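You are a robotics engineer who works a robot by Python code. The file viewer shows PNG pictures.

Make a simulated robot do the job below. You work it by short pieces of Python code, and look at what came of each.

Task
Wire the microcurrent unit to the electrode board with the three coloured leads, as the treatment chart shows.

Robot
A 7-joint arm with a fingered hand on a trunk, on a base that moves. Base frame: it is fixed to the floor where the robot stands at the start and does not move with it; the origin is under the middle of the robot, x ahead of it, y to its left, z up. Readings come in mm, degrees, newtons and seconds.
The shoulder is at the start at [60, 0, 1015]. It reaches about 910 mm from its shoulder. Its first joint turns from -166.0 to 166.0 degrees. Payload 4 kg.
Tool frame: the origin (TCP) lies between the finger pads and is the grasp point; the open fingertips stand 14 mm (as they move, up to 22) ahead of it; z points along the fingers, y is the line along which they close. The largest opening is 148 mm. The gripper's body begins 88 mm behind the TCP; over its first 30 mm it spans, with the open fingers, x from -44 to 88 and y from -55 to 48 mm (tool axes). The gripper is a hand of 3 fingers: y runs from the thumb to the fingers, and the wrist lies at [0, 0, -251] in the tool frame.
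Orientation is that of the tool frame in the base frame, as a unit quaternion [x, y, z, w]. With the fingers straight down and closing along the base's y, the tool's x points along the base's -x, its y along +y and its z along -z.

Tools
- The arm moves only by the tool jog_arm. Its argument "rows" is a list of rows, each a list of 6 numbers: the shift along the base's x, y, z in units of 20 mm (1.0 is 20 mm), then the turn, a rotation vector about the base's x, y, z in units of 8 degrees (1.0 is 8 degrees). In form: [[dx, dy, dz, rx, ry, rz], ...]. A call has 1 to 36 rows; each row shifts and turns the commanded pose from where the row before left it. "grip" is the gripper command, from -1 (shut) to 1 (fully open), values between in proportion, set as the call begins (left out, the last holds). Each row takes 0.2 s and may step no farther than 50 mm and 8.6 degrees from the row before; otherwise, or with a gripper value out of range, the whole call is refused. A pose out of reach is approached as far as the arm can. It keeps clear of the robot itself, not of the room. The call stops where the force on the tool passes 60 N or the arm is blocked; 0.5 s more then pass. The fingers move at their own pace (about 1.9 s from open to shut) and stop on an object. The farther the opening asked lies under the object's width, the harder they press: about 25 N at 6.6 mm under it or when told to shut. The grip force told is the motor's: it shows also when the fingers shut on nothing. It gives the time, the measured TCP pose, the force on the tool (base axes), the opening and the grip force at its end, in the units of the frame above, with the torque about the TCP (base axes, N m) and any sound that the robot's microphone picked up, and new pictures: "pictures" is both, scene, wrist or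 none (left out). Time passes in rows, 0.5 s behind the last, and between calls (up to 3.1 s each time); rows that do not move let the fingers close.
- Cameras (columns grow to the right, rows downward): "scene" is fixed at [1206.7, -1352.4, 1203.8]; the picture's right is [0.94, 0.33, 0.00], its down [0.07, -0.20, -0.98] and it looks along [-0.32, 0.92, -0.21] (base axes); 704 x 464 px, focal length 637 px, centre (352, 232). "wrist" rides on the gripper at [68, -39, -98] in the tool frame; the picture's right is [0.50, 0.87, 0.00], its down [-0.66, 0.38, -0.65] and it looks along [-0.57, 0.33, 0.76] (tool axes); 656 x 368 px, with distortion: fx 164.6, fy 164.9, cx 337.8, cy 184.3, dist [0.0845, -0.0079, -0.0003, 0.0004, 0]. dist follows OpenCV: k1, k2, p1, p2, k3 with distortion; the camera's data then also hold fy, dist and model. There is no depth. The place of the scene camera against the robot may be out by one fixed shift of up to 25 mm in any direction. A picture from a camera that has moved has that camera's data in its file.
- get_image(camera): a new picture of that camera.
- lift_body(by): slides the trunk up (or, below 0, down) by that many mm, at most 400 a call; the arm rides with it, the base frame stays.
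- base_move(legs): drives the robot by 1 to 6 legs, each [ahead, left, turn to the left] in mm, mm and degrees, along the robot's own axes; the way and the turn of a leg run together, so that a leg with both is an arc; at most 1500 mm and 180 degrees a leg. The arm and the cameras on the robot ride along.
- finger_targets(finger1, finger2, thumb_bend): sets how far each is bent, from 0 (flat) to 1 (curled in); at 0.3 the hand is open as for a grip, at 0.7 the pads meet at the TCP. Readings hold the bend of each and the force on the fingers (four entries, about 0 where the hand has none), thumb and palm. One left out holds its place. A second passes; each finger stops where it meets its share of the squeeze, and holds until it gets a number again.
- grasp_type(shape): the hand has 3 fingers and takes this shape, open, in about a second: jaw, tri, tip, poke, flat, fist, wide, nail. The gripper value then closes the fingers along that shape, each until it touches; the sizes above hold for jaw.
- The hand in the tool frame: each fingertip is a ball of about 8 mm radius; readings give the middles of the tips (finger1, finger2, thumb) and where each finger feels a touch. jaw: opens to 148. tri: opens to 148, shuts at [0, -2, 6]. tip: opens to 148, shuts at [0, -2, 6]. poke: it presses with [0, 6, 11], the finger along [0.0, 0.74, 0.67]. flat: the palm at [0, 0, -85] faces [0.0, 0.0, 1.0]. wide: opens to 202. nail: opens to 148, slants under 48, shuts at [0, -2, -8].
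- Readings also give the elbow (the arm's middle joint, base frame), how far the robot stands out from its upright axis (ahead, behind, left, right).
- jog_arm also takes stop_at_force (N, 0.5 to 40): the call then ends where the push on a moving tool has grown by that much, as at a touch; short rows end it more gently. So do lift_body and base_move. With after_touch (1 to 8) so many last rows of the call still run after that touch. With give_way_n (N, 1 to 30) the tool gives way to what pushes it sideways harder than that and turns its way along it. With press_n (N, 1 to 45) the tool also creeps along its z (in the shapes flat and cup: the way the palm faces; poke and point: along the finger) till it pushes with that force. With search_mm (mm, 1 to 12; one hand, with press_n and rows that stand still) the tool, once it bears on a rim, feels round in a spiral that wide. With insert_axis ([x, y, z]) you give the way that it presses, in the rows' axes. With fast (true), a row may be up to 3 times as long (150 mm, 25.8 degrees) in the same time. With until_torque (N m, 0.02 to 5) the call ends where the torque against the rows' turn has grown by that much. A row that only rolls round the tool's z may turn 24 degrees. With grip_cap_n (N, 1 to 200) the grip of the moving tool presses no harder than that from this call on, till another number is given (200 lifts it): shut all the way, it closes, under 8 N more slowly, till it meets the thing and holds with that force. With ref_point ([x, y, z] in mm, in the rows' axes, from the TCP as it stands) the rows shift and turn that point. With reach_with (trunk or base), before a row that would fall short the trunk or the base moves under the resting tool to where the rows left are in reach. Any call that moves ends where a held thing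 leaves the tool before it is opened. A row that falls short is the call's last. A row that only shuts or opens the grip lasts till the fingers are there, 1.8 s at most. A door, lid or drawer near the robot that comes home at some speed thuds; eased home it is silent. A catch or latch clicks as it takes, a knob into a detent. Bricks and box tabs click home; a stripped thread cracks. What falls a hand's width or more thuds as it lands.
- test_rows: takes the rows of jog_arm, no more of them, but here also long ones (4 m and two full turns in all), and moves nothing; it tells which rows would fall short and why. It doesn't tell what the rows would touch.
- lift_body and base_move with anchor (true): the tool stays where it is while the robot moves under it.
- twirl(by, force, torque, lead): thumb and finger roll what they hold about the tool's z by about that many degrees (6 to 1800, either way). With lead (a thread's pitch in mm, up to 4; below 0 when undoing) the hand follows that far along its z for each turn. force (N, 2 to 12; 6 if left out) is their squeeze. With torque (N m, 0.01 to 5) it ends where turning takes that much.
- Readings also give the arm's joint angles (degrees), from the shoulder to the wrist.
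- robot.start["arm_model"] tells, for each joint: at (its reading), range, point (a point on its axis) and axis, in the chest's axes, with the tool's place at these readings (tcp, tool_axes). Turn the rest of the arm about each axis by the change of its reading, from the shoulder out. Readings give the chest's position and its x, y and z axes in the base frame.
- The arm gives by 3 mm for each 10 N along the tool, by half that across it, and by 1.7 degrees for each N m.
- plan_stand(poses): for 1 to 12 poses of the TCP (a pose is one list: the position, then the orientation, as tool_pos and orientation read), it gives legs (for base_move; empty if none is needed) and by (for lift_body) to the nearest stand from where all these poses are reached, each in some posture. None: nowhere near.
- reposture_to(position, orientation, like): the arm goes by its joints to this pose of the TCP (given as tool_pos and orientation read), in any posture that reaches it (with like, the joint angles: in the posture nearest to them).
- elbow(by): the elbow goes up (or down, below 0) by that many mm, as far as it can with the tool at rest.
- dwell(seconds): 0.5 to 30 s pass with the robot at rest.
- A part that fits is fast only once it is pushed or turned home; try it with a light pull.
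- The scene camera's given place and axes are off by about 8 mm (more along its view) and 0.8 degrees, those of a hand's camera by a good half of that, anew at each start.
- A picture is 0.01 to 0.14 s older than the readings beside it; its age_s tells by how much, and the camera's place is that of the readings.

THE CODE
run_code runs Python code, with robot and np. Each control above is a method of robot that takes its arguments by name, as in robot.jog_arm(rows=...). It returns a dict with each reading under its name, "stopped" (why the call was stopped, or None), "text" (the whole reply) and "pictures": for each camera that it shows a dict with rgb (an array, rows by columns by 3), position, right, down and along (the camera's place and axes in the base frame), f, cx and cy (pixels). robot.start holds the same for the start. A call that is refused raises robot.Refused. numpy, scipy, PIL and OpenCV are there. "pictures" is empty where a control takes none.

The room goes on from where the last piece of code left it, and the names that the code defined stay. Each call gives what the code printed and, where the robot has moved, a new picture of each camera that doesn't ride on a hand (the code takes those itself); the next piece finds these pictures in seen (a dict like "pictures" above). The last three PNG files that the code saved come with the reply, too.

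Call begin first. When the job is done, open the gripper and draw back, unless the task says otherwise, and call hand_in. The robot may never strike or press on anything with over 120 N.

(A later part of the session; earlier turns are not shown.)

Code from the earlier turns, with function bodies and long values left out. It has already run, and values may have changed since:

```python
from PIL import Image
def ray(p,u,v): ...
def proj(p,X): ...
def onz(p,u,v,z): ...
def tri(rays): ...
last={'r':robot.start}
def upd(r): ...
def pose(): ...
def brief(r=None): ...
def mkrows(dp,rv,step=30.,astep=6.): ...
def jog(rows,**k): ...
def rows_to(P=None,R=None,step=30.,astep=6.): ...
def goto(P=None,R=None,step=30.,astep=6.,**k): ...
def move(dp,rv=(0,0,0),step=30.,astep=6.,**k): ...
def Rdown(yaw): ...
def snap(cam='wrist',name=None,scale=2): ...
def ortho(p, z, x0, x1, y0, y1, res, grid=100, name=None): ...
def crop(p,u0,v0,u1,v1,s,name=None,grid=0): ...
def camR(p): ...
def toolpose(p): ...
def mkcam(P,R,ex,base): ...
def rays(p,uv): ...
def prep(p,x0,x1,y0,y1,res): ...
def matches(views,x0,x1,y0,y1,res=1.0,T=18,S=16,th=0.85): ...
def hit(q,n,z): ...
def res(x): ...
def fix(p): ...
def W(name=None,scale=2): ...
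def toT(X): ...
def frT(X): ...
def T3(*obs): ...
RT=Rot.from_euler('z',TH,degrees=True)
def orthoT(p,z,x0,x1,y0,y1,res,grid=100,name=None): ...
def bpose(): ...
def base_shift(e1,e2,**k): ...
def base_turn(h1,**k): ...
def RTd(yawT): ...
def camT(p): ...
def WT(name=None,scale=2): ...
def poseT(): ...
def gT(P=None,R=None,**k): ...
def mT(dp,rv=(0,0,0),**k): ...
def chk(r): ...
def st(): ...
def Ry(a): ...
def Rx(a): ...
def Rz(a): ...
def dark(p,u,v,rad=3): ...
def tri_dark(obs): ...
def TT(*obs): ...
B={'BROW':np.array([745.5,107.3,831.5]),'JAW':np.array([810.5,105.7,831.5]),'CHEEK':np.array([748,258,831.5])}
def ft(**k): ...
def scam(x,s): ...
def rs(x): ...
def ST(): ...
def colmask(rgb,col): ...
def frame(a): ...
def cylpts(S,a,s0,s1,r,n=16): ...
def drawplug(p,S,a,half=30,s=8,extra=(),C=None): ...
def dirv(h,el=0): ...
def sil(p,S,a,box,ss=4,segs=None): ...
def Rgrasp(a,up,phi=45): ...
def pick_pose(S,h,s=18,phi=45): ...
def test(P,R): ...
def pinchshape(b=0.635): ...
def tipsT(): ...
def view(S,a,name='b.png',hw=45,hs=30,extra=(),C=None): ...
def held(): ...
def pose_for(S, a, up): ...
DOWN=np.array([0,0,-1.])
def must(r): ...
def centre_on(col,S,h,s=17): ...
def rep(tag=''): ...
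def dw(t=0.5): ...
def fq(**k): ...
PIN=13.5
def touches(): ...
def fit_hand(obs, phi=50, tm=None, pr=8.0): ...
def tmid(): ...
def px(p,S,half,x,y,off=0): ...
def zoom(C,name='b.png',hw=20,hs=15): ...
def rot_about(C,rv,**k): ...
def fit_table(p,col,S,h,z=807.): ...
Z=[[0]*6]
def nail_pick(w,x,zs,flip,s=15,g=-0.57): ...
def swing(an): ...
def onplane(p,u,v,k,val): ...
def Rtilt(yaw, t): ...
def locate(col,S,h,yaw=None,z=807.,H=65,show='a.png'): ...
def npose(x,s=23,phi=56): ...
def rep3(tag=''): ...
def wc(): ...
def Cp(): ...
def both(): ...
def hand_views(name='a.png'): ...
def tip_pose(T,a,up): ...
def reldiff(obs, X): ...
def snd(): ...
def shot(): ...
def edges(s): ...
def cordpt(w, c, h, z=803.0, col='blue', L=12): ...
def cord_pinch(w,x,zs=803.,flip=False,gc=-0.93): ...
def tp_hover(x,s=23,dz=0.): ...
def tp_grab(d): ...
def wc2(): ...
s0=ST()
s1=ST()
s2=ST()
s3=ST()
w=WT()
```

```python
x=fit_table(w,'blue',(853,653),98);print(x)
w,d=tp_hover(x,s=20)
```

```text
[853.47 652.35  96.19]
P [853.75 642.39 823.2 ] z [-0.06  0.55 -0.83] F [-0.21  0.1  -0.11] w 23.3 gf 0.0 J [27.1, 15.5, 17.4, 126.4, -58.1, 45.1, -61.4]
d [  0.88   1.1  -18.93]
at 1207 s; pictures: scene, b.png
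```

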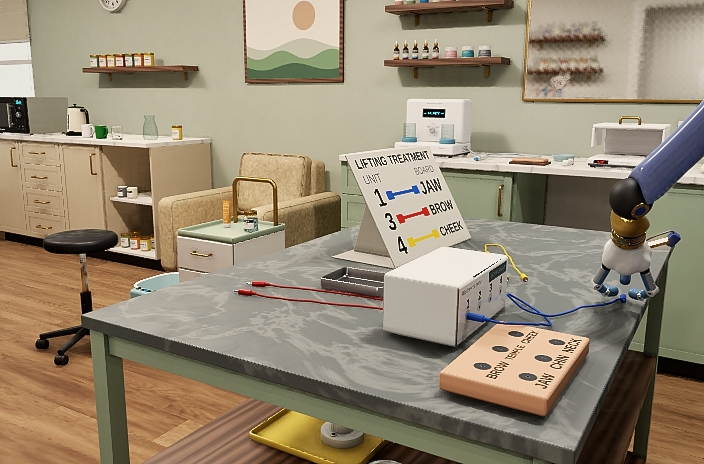

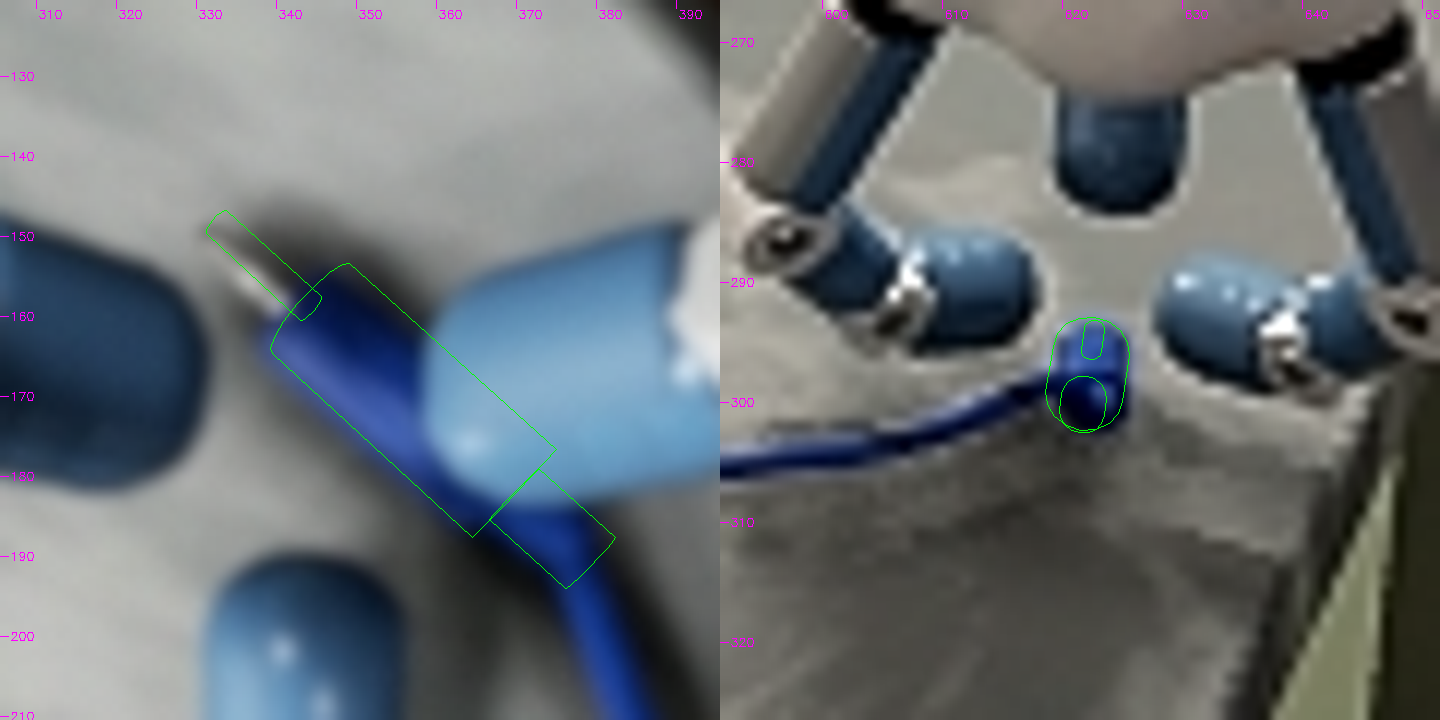

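```python
must(mT([0,1,0],step=2));mT([0,0,-22],step=1,stop_at_force=2.5);rep3('touch')
for g in (-0.78,-0.86,-0.93):
    jog(Z*3,grip=g,grip_cap_n=8);rep3(g)
ims=[]
def wc2():
    w=WT();ims.append(crop(w,305,130,371,196,5,None,10));return w
wc2()
for i in range(3): must(mT([0,0,5],step=2.5))
rep3('lift');wc2()
must(mT([-40,-40,3],step=5));rep3('in');wc2()
jog(Z*3,grip=-1,grip_cap_n=10);dw(1);rep3(10);wc2()
Image.fromarray(np.hstack(ims)).save('a.png')
```

```text
! stopped in row 18: the force on the tool changed by as much as was asked; the commanded pose now lies on the row's line, as far along as the tool got
touch z 807.2999999999998 F [ 0.34 -0.13  0.5 ] tips [[17.4, 10.6, -8.1], [-16.8, 10.3, -7.8], [0.0, -19.6, -7.9]] ff [0.4, 0.9, 0.0] 0.0 touch [[34.8, 25.5, -7.0], [-35.2, 24.7, -6.9], None] w 23.2 0.0
-0.78 z 807.5999999999999 F [-0.11 -0.01  0.61] tips [[14.2, 7.8, -8.3], [-13.6, 7.8, -8.0], [-0.6, -16.2, -8.0]] ff [0.0, 0.3, 0.0] 0.0 touch [None, [-32.4, 24.2, -6.4], None] w 16.4 0.0
-0.86 z 807.4999999999999 F [ 0.05 -0.14 -0.18] tips [[11.8, 5.6, -8.8], [-12.1, 5.5, -8.7], [-0.1, -11.0, -10.4]] ff [4.9, 4.8, 0.0] 0.1 touch [[4.4, 5.4, -3.7], [-6.0, 6.6, -1.6], None] w 12.5 7.6
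-0.93 z 807.4999999999999 F [ 0.31 -0.03  0.05] tips [[11.8, 5.6, -8.8], [-12.8, 5.0, -8.4], [0.2, -10.1, -10.5]] ff [5.4, 5.2, 0.0] 0.7 touch [[5.5, 6.1, -3.1], [-6.1, 6.0, -3.0], [-0.4, -5.2, -4.5]] w 12.0 7.8
lift z 823.1999999999999 F [ 0.19 -0.88  0.1 ] tips [[12.2, 4.4, -8.8], [-12.8, 5.0, -8.4], [0.2, -10.1, -10.5]] ff [5.5, 5.3, 0.0] 0.5 touch [[4.6, 4.6, -3.2], [-6.1, 6.6, -3.8], [0.2, -5.0, -3.9]] w 11.4 7.9
in z 825.1999999999999 F [ 0.1   0.02 -0.9 ] tips [[12.2, 4.4, -8.8], [-12.8, 5.0, -8.4], [0.2, -10.1, -10.5]] ff [5.3, 5.3, 0.1] 0.4 touch [[4.6, 5.8, -2.7], [-5.5, 6.1, -1.7], [-0.2, -5.3, -3.7]] w 11.4 8.5
10 z 825.1999999999999 F [-0.29 -0.03  0.  ] tips [[12.2, 4.4, -8.8], [-12.7, 5.6, -8.8], [-0.1, -10.3, -11.7]] ff [7.0, 7.2, 0.1] 1.1 touch [[5.3, 4.9, -3.5], [-5.2, 6.1, -3.5], [-0.8, -3.5, -6.1]] w 11.3 10.2
at 1222 s; pictures: scene, a.png
```

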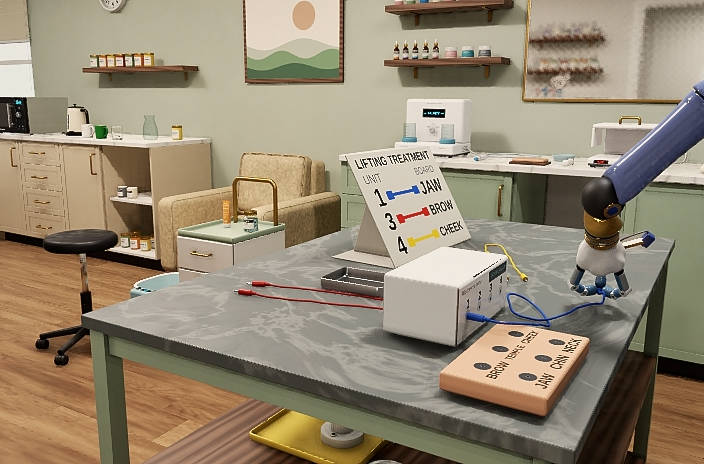

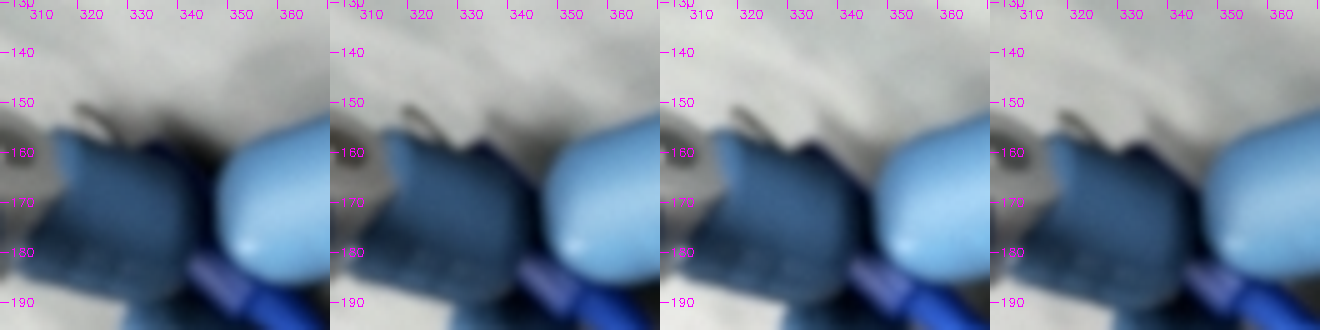

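```python
ims=[]
must(mT([-15,-20,5],step=5))
for c in (14,18,24):
    jog(Z*3,grip=-1,grip_cap_n=c);rep3(c);wc2()
must(mT([0,-10,8],step=5));rep3('mv');wc2()
dw(2);rep3('dw');wc2()
jog(Z*3,grip=-1,grip_cap_n=14);rep3(14);wc2()
must(mT([0,0,10],step=10));must(mT([0,0,-10],step=10));rep3('sh');wc2()
dw(2);rep3('dw');wc2()
Image.fromarray(np.vstack([np.hstack(ims[:4]),np.hstack(ims[4:])])).save('a.png')
```

```text
14 z 828.9999999999999 F [0.06 0.01 0.09] tips [[12.2, 4.4, -8.8], [-12.7, 5.6, -8.8], [0.3, -8.6, -11.5]] ff [9.6, 10.3, 0.0] 3.5 touch [[4.7, 5.0, -3.2], [-6.5, 5.8, -2.1], [-0.9, -2.6, -5.3]] w 10.9 14.1
18 z 828.9999999999999 F [-0.31 -0.24 -0.03] tips [[12.2, 4.4, -8.8], [-12.7, 5.6, -8.8], [0.0, -8.3, -12.9]] ff [13.3, 14.8, 0.0] 6.3 touch [[4.8, 5.1, -2.9], [-5.7, 5.8, -3.0], [-0.3, -2.4, -7.3]] w 10.7 18.1
24 z 828.9999999999999 F [ 0.3  -0.1  -0.14] tips [[12.2, 4.4, -8.8], [-12.7, 5.6, -8.8], [0.4, -7.0, -13.6]] ff [18.5, 19.4, 0.0] 11.3 touch [[4.9, 5.0, -3.5], [-5.5, 5.5, -3.1], [0.1, -2.3, -7.4]] w 10.1 24.0
mv z 837.0999999999999 F [ 0.16 -0.27  0.3 ] tips [[12.2, 4.4, -8.8], [-12.7, 5.6, -8.8], [0.4, -7.0, -13.6]] ff [19.2, 20.1, 0.0] 12.1 touch [[4.2, 5.1, -3.4], [-5.2, 6.9, -3.0], [0.6, -1.3, -6.6]] w 10.0 24.0
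dw z 836.9999999999999 F [ 0.09  0.02 -0.01] tips [[12.2, 4.4, -8.8], [-12.7, 5.6, -8.8], [0.4, -7.0, -13.6]] ff [21.2, 22.2, 0.0] 12.0 touch [[4.9, 5.4, -3.4], [-5.8, 6.3, -3.3], [-0.7, -1.9, -7.2]] w 10.1 23.9
14 z 836.9999999999999 F [ 0.21 -0.12 -0.47] tips [[10.6, 4.9, -10.5], [-11.7, 4.8, -9.6], [0.1, -10.8, -9.9]] ff [15.8, 15.8, 0.1] 3.8 touch [[5.4, 6.5, -5.9], [-6.1, 6.4, -5.4], [-0.5, -7.0, -0.3]] w 10.3 13.9
sh z 838.7999999999998 F [-0.31  0.04  0.  ] tips [[10.6, 4.9, -10.5], [-11.7, 4.8, -9.6], [-0.2, -11.0, -10.6]] ff [13.9, 13.1, 0.0] 3.0 touch [[5.5, 6.0, -5.5], [-5.1, 6.9, -5.8], [-0.8, -6.5, -3.0]] w 11.4 14.5
dw z 838.6999999999999 F [-0.05  0.11  0.09] tips [[10.6, 4.9, -10.5], [-11.7, 4.8, -9.6], [0.9, -9.2, -10.9]] ff [13.1, 11.8, 0.0] 2.9 touch [[5.7, 5.0, -7.0], [-6.0, 5.9, -6.7], [-0.2, -5.1, -4.8]] w 11.4 14.0
at 1234 s; pictures: scene, a.png
```

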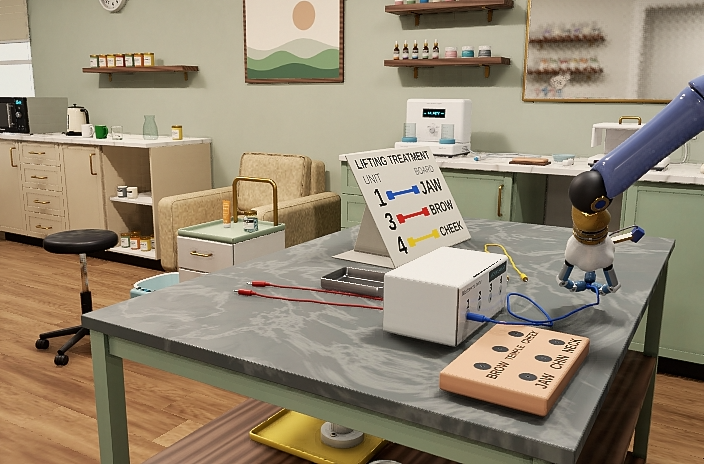

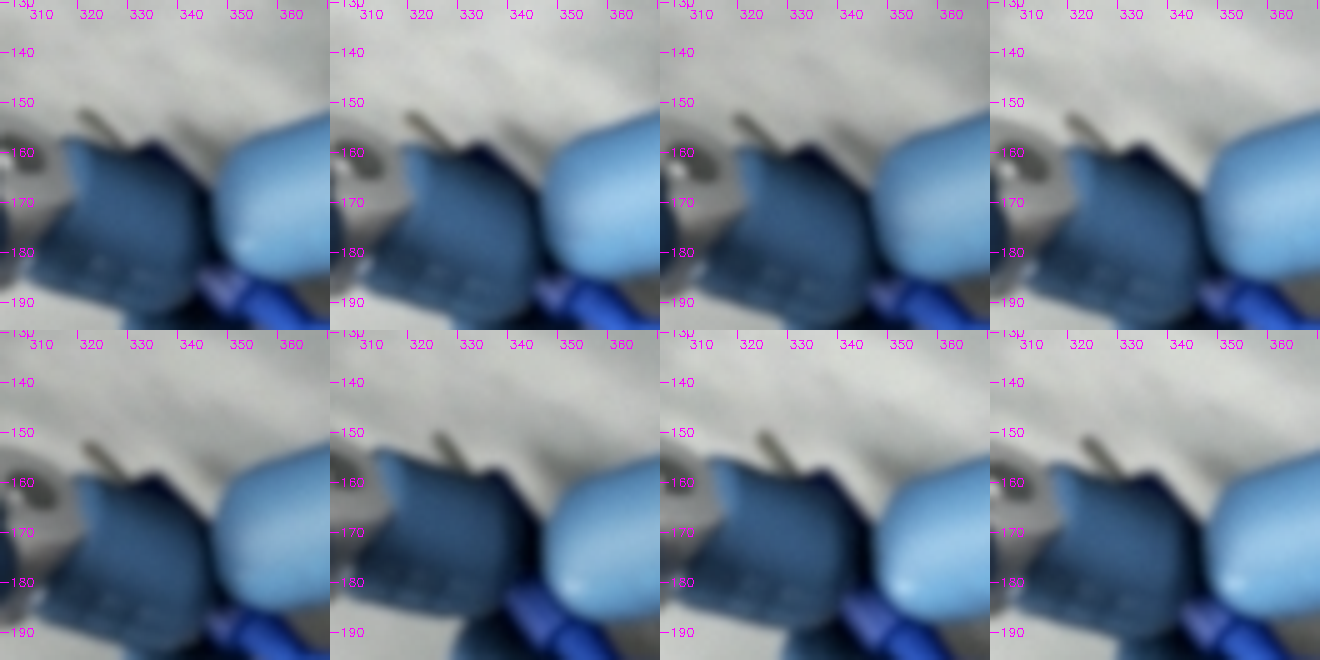

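```python
ims=[]
jog(Z*3,grip=-1,grip_cap_n=24);rep3(24);wc2()
dw(1.5);rep3('dw');wc2()
jog(Z*3,grip=-1,grip_cap_n=14);rep3(14);wc2()
dw(2);rep3('dw');wc2()
jog(Z*3,grip=-1,grip_cap_n=11);rep3(11);wc2()
must(mT([0,0,10],step=10));must(mT([0,0,-10],step=10));rep3('sh');wc2()
dw(3);rep3('dw');wc2()
dw(3);rep3('dw');wc2()
Image.fromarray(np.vstack([np.hstack(ims[:4]),np.hstack(ims[4:])])).save('a.png')
```

```text
24 z 838.6999999999999 F [ 0.34  0.34 -0.14] tips [[10.0, 3.9, -10.0], [-11.2, 5.8, -10.1], [-0.4, -6.2, -14.7]] ff [20.0, 18.9, 0.0] 11.5 touch [[5.5, 6.7, -5.0], [-4.7, 5.5, -5.3], [0.6, -0.5, -8.8]] w 11.0 23.9
dw z 838.6999999999999 F [-0.3   0.2  -0.04] tips [[11.2, 3.1, -9.9], [-10.6, 5.0, -10.0], [-0.4, -6.2, -14.7]] ff [22.4, 20.5, 0.0] 11.3 touch [[4.5, 5.0, -4.9], [-5.3, 4.5, -6.6], [-0.4, -1.7, -10.1]] w 9.9 23.8
14 z 838.6999999999999 F [ 0.04 -0.01 -0.19] tips [[10.5, 4.3, -9.8], [-10.6, 5.5, -10.4], [0.2, -10.9, -9.2]] ff [15.9, 15.7, 0.1] 4.2 touch [[4.7, 5.0, -5.7], [-4.7, 6.3, -5.7], [-0.9, -6.7, -4.3]] w 10.6 14.3
dw z 838.6999999999999 F [ 0.05 -0.02 -0.04] tips [[10.5, 4.3, -9.8], [-12.0, 4.7, -9.4], [-0.2, -10.1, -10.0]] ff [13.4, 13.4, 0.0] 3.5 touch [[5.1, 4.2, -6.9], [-6.9, 5.2, -7.3], [-1.8, -5.9, -6.1]] w 10.9 13.9
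11 z 838.6999999999999 F [-0.3  -0.02  0.07] tips [[12.0, 4.9, -10.3], [-12.0, 4.7, -9.4], [-0.2, -10.1, -10.0]] ff [10.6, 11.1, 0.1] 1.2 touch [[4.6, 5.0, -7.5], [-6.0, 5.1, -8.4], [-1.3, -6.1, -5.6]] w 11.0 11.2
sh z 838.5999999999999 F [-0.22  0.06 -0.3 ] tips [[12.0, 4.9, -10.3], [-12.0, 4.7, -9.4], [0.0, -9.0, -11.2]] ff [10.0, 10.3, 0.0] 1.2 touch [[4.5, 5.1, -6.2], [-5.7, 4.7, -8.2], [-0.6, -5.7, -6.2]] w 11.1 11.0
dw z 838.5999999999999 F [-0.06  0.04 -0.09] tips [[10.8, 4.4, -10.2], [-12.2, 4.2, -9.9], [0.3, -8.4, -12.3]] ff [7.4, 7.6, 0.0] 1.4 touch [[5.0, 3.6, -8.0], [-5.6, 4.7, -8.2], [-0.9, -5.4, -6.8]] w 11.1 11.6
dw z 838.5999999999999 F [ 0.01  0.1  -0.17] tips [[10.8, 4.4, -10.2], [-12.2, 4.2, -9.9], [0.3, -8.4, -12.3]] ff [8.5, 8.4, 0.0] 0.8 touch [[6.1, 4.6, -8.1], [-5.8, 5.3, -7.4], [-0.6, -4.8, -7.2]] w 11.1 10.7
at 1247 s; pictures: scene, a.png
```

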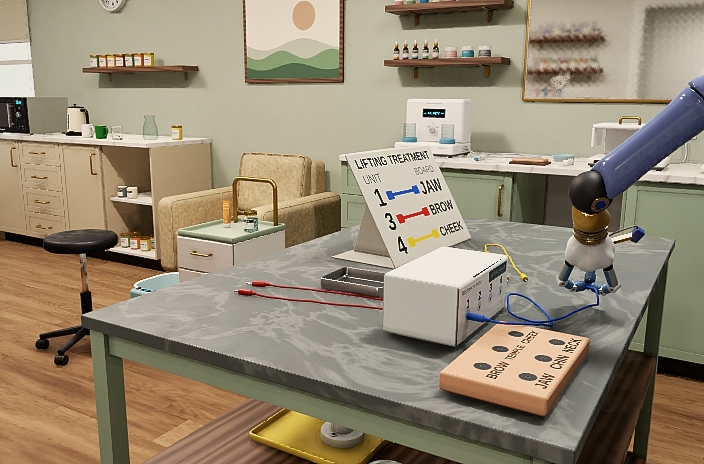

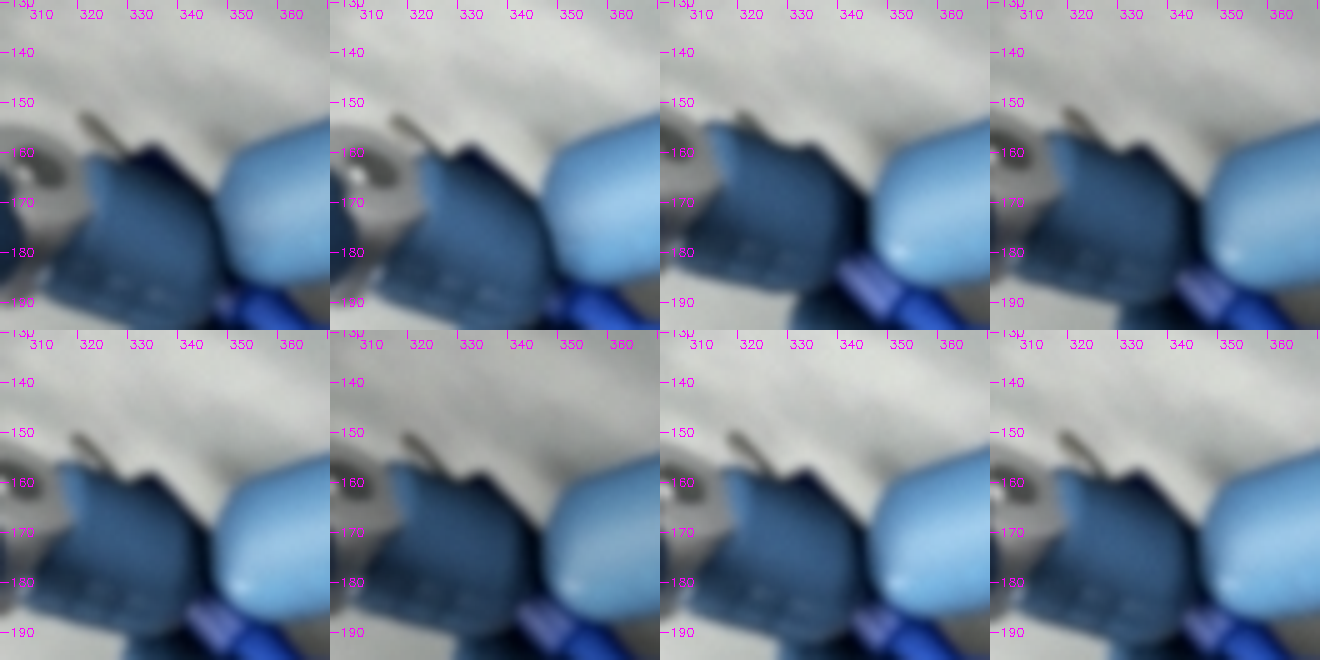

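```python
ims=[];sims=[]
def sc2(C=None,h=22):
    s=ST();P,R=poseT();u,v=np.round(proj(s,P+R.apply([0,-10,6]))).astype(int);sims.append(crop(s,u-h,v-h,u+h,v+h,330//(2*h)+1,None,10)[:330,:330]);return s
UT=dirv(30);Rb=Rgrasp(DOWN,UT,27)
must(gT([795,560,850],Rb,step=6,astep=3));dw();w=wc2();s=sc2();rep3()
w,s=hand_views('a.png')
```

```text
z 849.3999999999999 F [ 0.04  0.46 -0.24] tips [[10.5, 3.5, -8.0], [-11.0, 3.4, -8.2], [-0.2, -6.6, -11.7]] ff [10.2, 10.5, 0.0] 5.5 touch [[4.6, 3.7, -4.6], [-6.1, 4.6, -5.0], [0.3, -1.4, -7.3]] w 5.9 11.0
at 1254 s; pictures: scene, a.png
```

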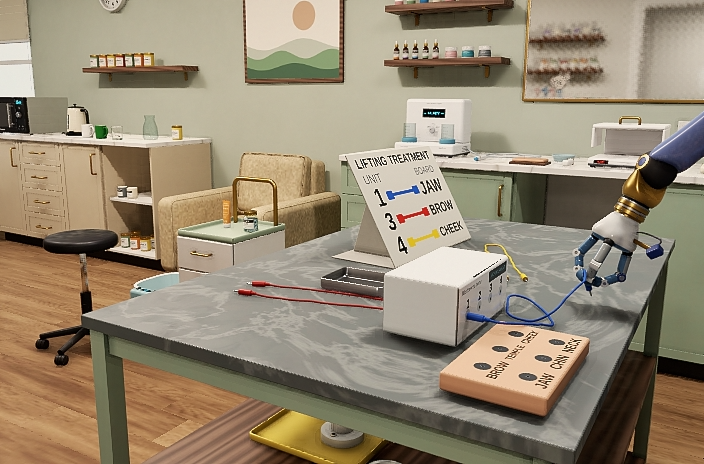

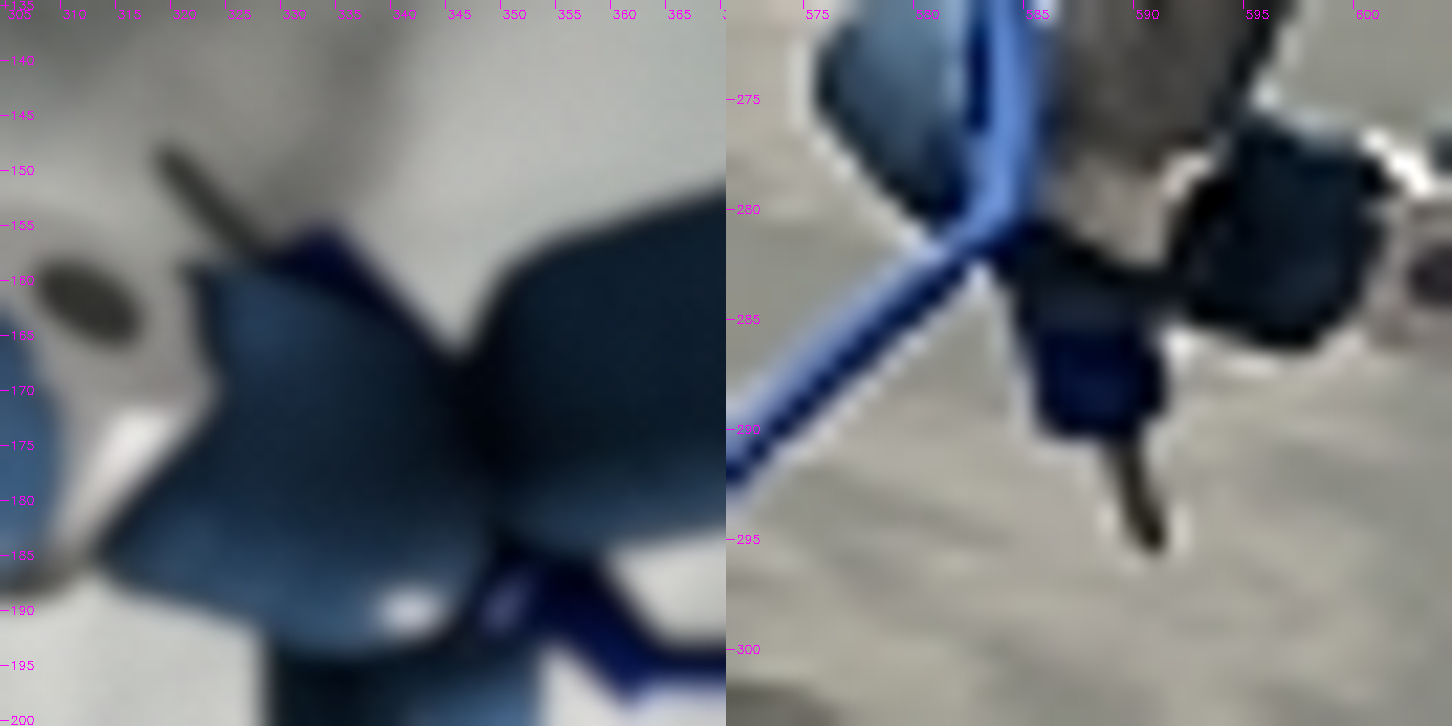

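```python
obs=[(w,w,-PIN,319.2,148.6),(s,w,-PIN,591.0,295.4),(s,w,0,588.9,289.4),(w,w,0,329.6,159.8)]
St,at=fit_hand(obs,phi=50,tm=np.array([-0.3,3.5,-7.0]))
P,R=w['P'],w['R']
Image.fromarray(np.hstack([drawplug(w,P+R.apply(St),R.apply(at),36,10),drawplug(s,P+R.apply(St),R.apply(at),18,20)])).save('a.png')
def ingrip():
    for t in last['r']['fingertips']:
        d=np.array(t)-St;s_=-d@at;q=d+at*s_;ut=np.array([0,-1.,0]);ut=ut-at*(at@ut);ut/=np.linalg.norm(ut)
        print('s %.1f up %.1f side %.1f r %.1f'%(s_,q@ut,q@np.cross(at,ut),np.linalg.norm(q)))
ingrip()
```

```text
S [ -0.11 -12.64   9.06] phi,yaw [46.08 -0.2 ] sd [0.53 0.36 0.76 1.92 1.87] rms 0.37 shift [ 0.23 -0.05 -0.3 ]
s 23.5 up 1.1 side 10.5 r 10.6
s 23.5 up 1.3 side -11.0 r 11.0
s 18.7 up 10.8 side -0.2 r 10.8
at 1254 s; pictures: a.png
```

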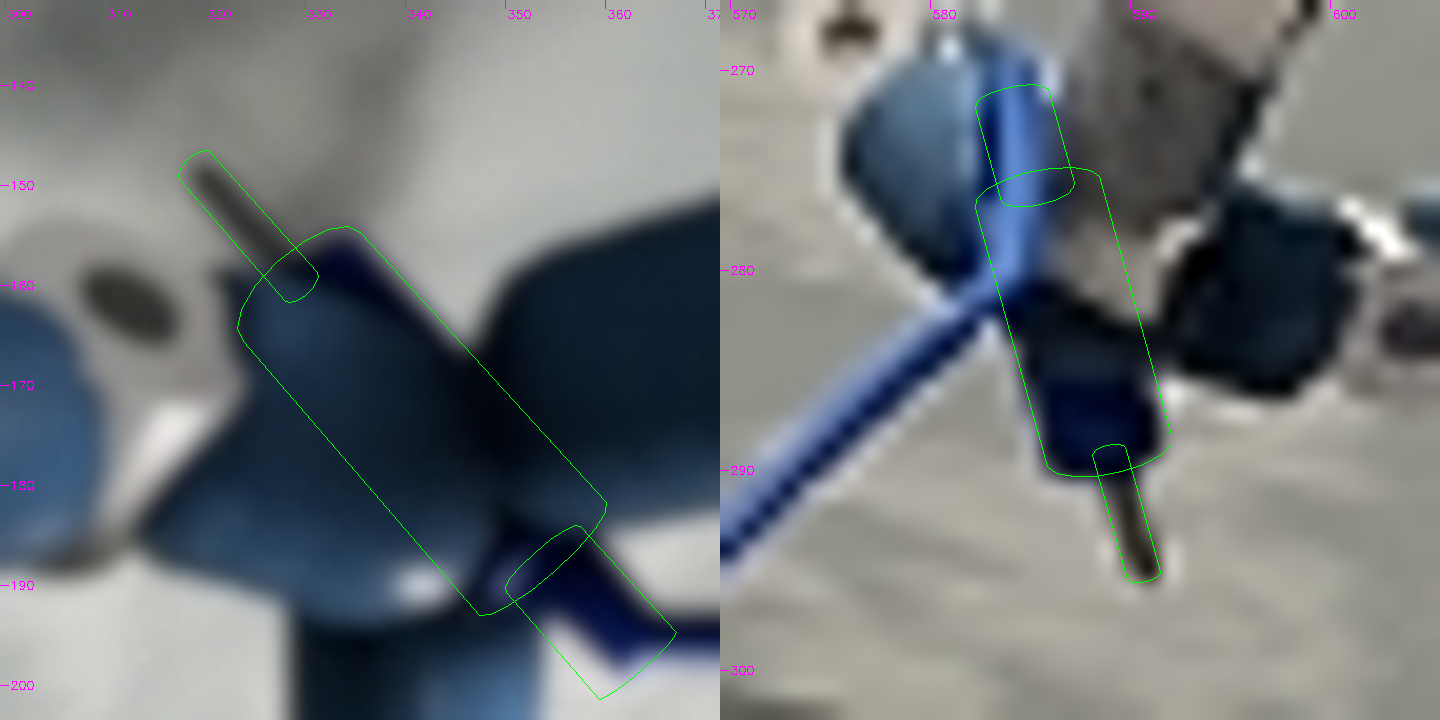

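```python
ims=[];sims=[]
S,a=held();print(S+a*PIN)
must(mT([0,0,-(S+a*PIN)[2]+801+7],step=4));wc2();sc2()
mT([0,0,-14],step=1,stop_at_force=2);rep3('touch');wc2();sc2()
for i in range(2):
    r=jog(mkrows(RT.apply(UT*5.5),np.zeros(3),1.0)+Z,press_n=3,insert_axis=[0,0,-1]);rep3(i);wc2();sc2()
Image.fromarray(np.vstack([np.hstack(ims),np.hstack(sims)])).save('a.png')
```

```text
[805.58 566.13 822.85]
   ! stopped in row 10: the force on the tool changed by as much as was asked; the commanded pose now lies on the row's line, as far along as the tool got
touch z 827.2999999999998 F [-0.15 -0.75  0.2 ] tips [[10.5, 3.5, -8.0], [-11.0, 3.4, -8.2], [0.2, -4.9, -11.5]] ff [11.0, 10.7, 0.1] 6.2 touch [[5.0, 4.0, -4.7], [-4.6, 5.0, -5.2], [0.3, -0.8, -6.7]] w 5.1 10.9
0 z 826.5999999999999 F [-1.07  0.69  1.4 ] tips [[10.9, 4.3, -8.0], [-11.0, 3.4, -8.2], [0.2, -4.9, -11.5]] ff [11.4, 11.3, 0.0] 6.3 touch [[5.4, 4.3, -4.2], [-4.9, 4.9, -5.1], [0.1, -1.3, -7.0]] w 4.9 11.7
1 z 826.7999999999998 F [-1.45 -0.41  3.8 ] tips [[10.9, 4.3, -8.0], [-11.0, 3.4, -8.2], [0.2, -4.9, -11.5]] ff [11.6, 11.4, 0.1] 5.6 touch [[5.3, 4.0, -4.3], [-4.8, 4.6, -4.2], [0.1, -0.8, -8.7]] w 4.9 10.8
at 1261 s; pictures: scene, a.png
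```

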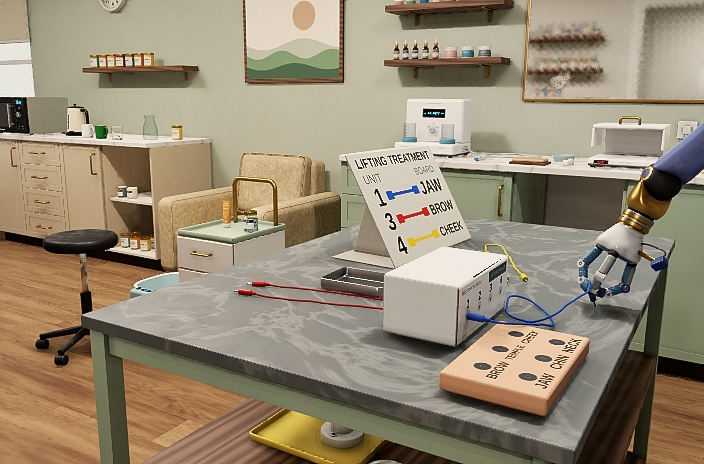

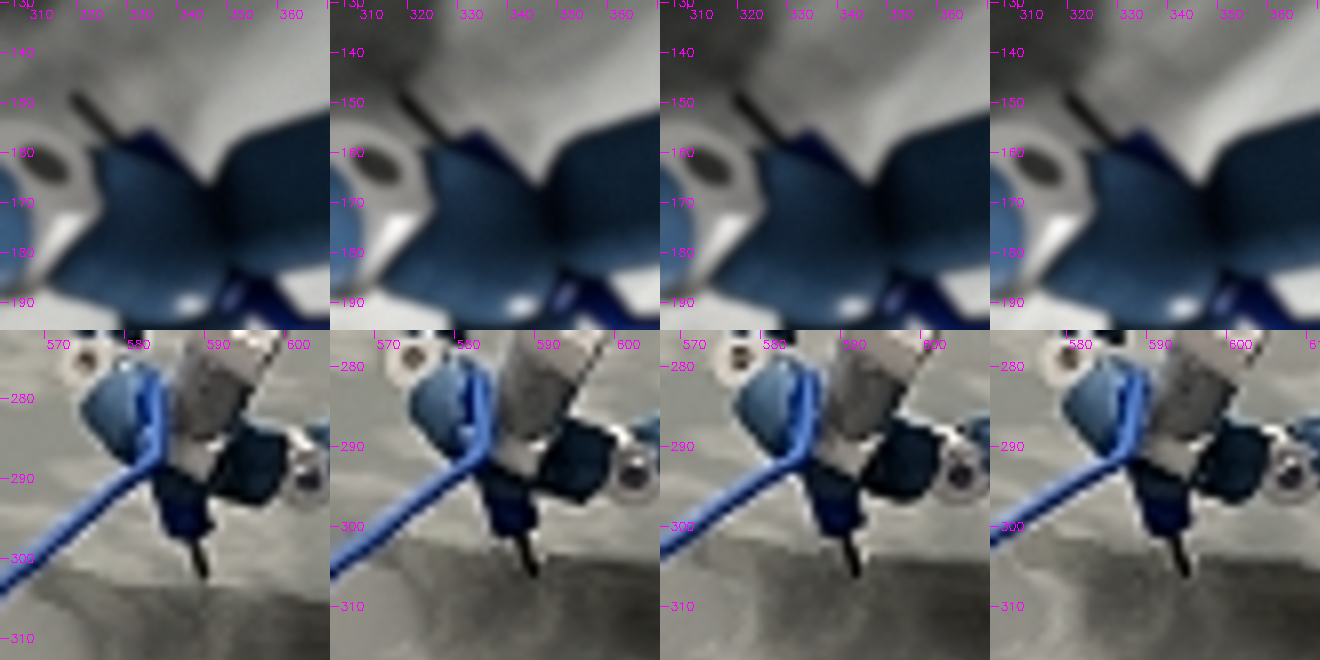

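```python
ims=[];ss=[]
must(mT([0,0,30],step=5));wc2();rep3()
UB=dirv(25)
def tpose(T,up,inc):
    # plug pointing down, inclined by inc toward the thumb side
    a=DOWN*np.cos(np.radians(inc))+up*np.sin(np.radians(inc));return tip_pose(T,a,up)
P,R=tpose([830,520,870],UB,13);must(gT(P,R,step=6,astep=2));wc2();rep3();ss.append(ST())
base_shift(1290,200);wc2();rep3();ss.append(ST())
P,R=tpose([835,190,870],UB,13);must(gT(P,R,step=6,astep=2));ss.append(ST())
P,R=tpose([B['JAW'][0],B['JAW'][1],831.5+20],UB,13);must(gT(P,R,step=6,astep=2));dw();wc2();rep3();st();ss.append(ST())
Image.fromarray(np.hstack(ims)).save('c.png')
Image.fromarray(np.vstack([np.hstack([crop(q,440,220,680,420,3,None,20) for q in ss[i:i+2]]) for i in (0,2)])).save('b.png')
w,s=zoom(np.array([B['JAW'][0],B['JAW'][1],841.]),'a.png',30,20)
```

```text
z 855.8999999999999 F [0.12 1.35 0.2 ] tips [[10.8, 3.1, -8.2], [-11.0, 3.4, -8.2], [0.2, -4.9, -11.5]] ff [11.1, 11.0, 0.1] 6.5 touch [[4.9, 4.5, -3.6], [-5.4, 4.7, -5.0], [0.2, -0.2, -6.7]] w 4.9 10.7
 z 898.1999999999999 F [-0.29 -0.06 -0.8 ] tips [[10.8, 3.1, -8.2], [-11.0, 3.4, -8.2], [0.2, -4.9, -11.5]] ff [11.0, 10.7, 0.1] 6.3 touch [[4.6, 4.6, -4.1], [-5.3, 3.7, -4.4], [-0.8, -1.0, -8.0]] w 4.5 10.6
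base (array([1292.06,  201.18]), np.float64(180.55073309463555)) None [485.0, 329.0, 326.0, 310.0]
 z 898.4999999999999 F [-0.39 -0.08 -0.9 ] tips [[10.8, 3.1, -8.2], [-11.0, 3.4, -8.2], [0.2, -4.9, -11.5]] ff [10.9, 10.6, 0.0] 6.3 touch [[4.6, 4.6, -3.8], [-5.0, 4.4, -4.1], [-0.6, -1.2, -6.6]] w 4.5 11.1
 z 880.3999999999999 F [-0.19  0.49 -0.59] tips [[10.8, 3.1, -8.2], [-11.5, 2.9, -8.2], [0.2, -4.9, -11.5]] ff [10.8, 10.5, 0.1] 6.1 touch [[5.1, 3.9, -3.2], [-5.4, 3.8, -3.9], [0.6, -0.5, -7.5]] w 4.5 11.1
P [803.71 101.98 880.4 ] z [-0.49 -0.23 -0.84] F [-0.19  0.49 -0.59] w 4.5 gf 11.1 J [41.9, 1.8, 49.5, 131.0, 27.4, 18.0, -41.2]
   > touch: [[5.1, 3.9, -3.2], [-5.4, 3.8, -3.9], [0.6, -0.5, -7.5]]
at 1275 s; pictures: scene, c.png, b.png, a.png
```

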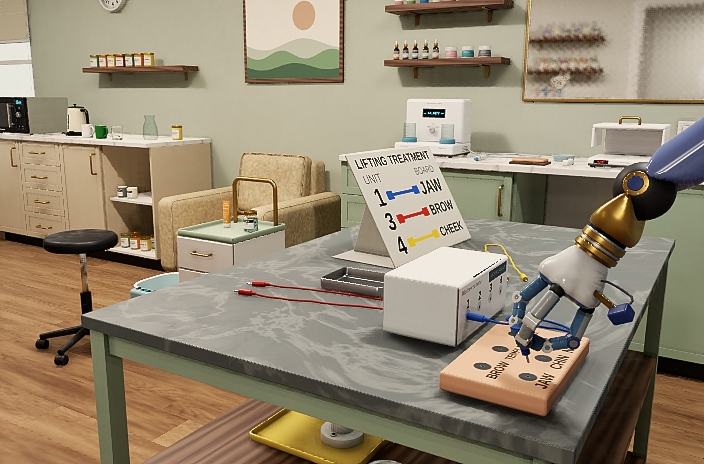

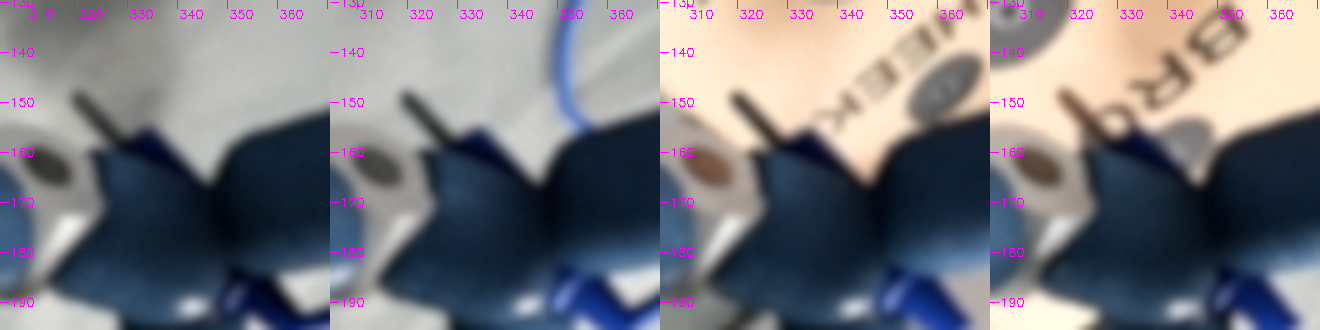

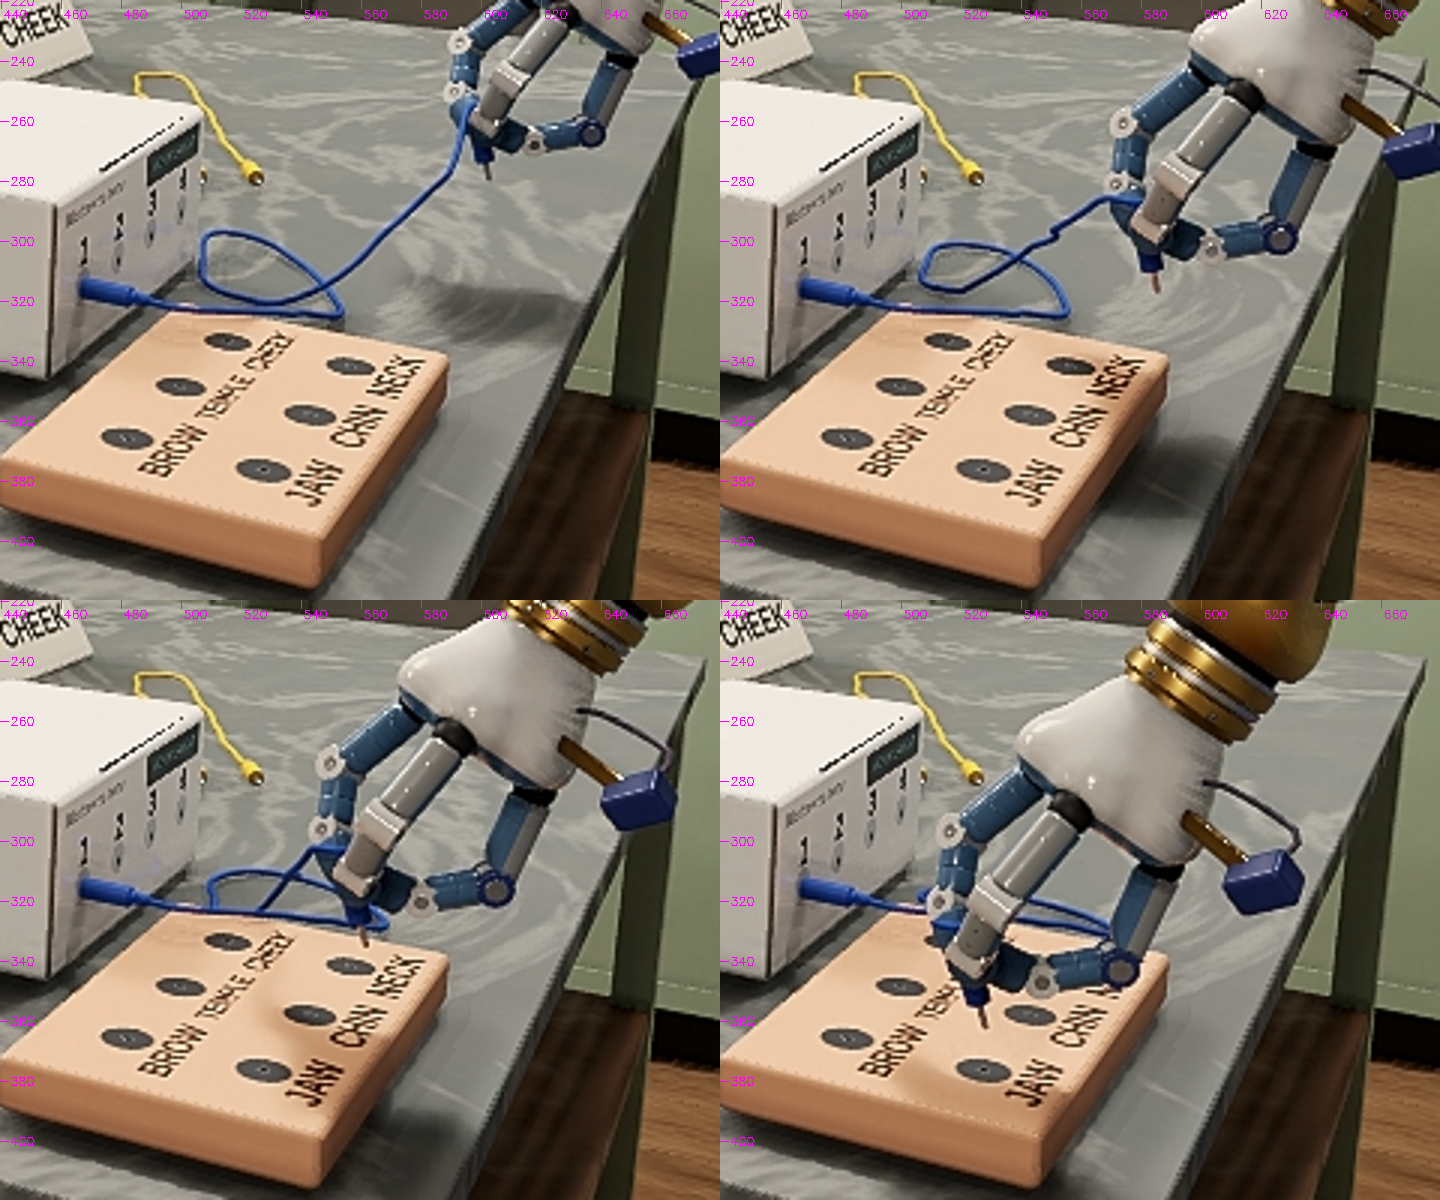

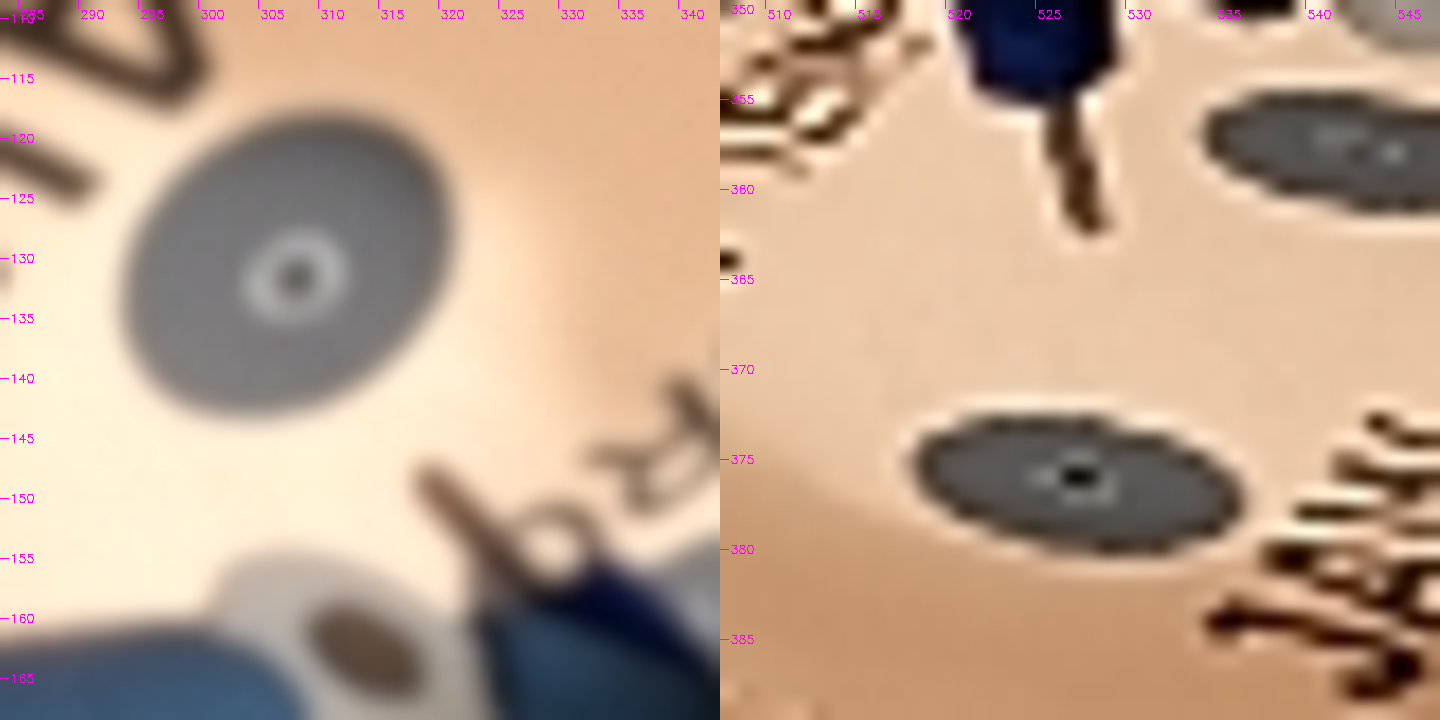

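```python
D=reldiff([(w,(319.0,148.4),(308.2,131.6)),(s,(528.0,362.2),(527.4,376.0))],np.array([810,106,851.]))
must(mT(D+[0,0,4],step=3));dw();rep3()
w,s=zoom(np.array([B['JAW'][0],B['JAW'][1],833.]),'a.png',15,10)
```

```text
tip [810.31 106.26 851.88] D [  0.68  -0.1  -20.23] res [-0.02 -0.04  0.04  0.06 -0.04 -0.07  0.07  0.1 ]
 z 864.0999999999999 F [-0.09  0.11 -0.44] tips [[10.8, 3.1, -8.2], [-11.5, 2.9, -8.2], [0.2, -4.9, -11.5]] ff [10.8, 10.4, 0.1] 6.0 touch [[4.8, 3.7, -3.5], [-5.2, 4.1, -3.7], [0.2, -1.3, -7.3]] w 4.5 11.4
at 1277 s; pictures: scene, a.png
```

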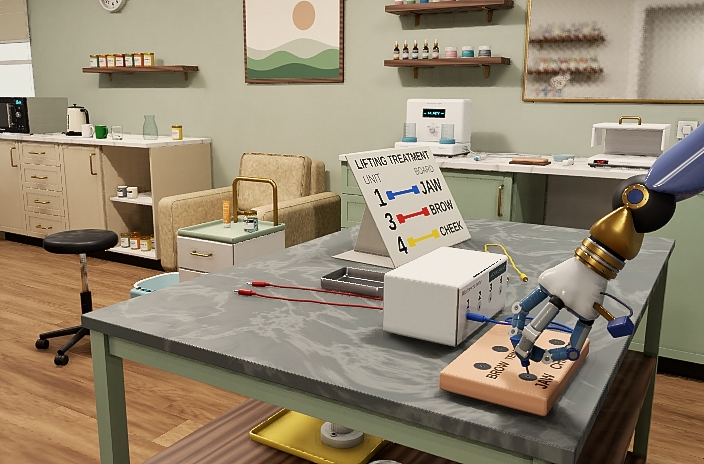

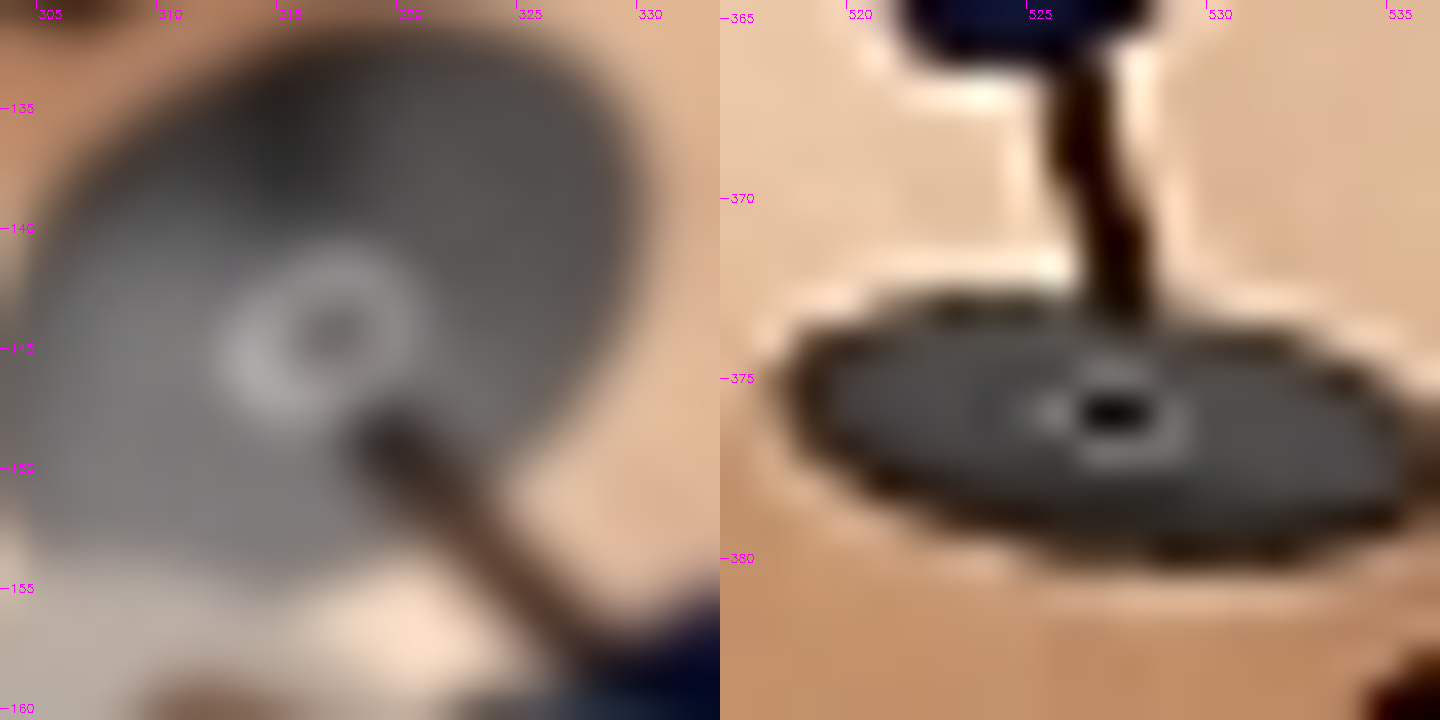

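```python
D=reldiff([(w,(319.0,148.4),(317.3,144.2)),(s,(527.9,373.3),(527.4,376.0))],np.array([811,106,836.]))
P0=w['P'].copy()
must(mT([D[0],D[1],0],step=1));dw(0.5)
r=mT([0,0,-12],step=0.7,stop_at_force=2.5);rep3('in');print(poseT()[0]-P0)
dw(0.5);rep3()
w,s=zoom(np.array([B['JAW'][0],B['JAW'][1],836.]),'a.png',20,20)
```

```text
tip [811.11 106.33 835.78] D [-0.01 -0.67 -4.14] res [-0.04 -0.07  0.06  0.1  -0.07 -0.13  0.09  0.17]
   ! stopped in row 10: the force on the tool changed by as much as was asked; the commanded pose now lies on the row's line, as far along as the tool got
in z 857.6999999999999 F [-0.79  0.34  1.6 ] tips [[10.8, 3.1, -8.2], [-11.5, 2.9, -8.2], [0.2, -4.9, -11.5]] ff [10.8, 10.6, 0.0] 6.3 touch [[5.0, 4.0, -3.5], [-5.1, 3.9, -3.6], [-0.2, -1.2, -8.1]] w 4.5 11.2
[-2.77 -1.15 -6.46]
 z 858.6999999999999 F [-0.47  0.52  1.2 ] tips [[10.8, 3.1, -8.2], [-11.3, 4.0, -8.2], [0.2, -4.9, -11.5]] ff [10.9, 10.5, 0.0] 6.3 touch [[4.8, 4.2, -3.6], [-5.4, 3.4, -3.7], [0.2, -1.1, -8.0]] w 4.5 11.0
at 1281 s; pictures: scene, a.png
```

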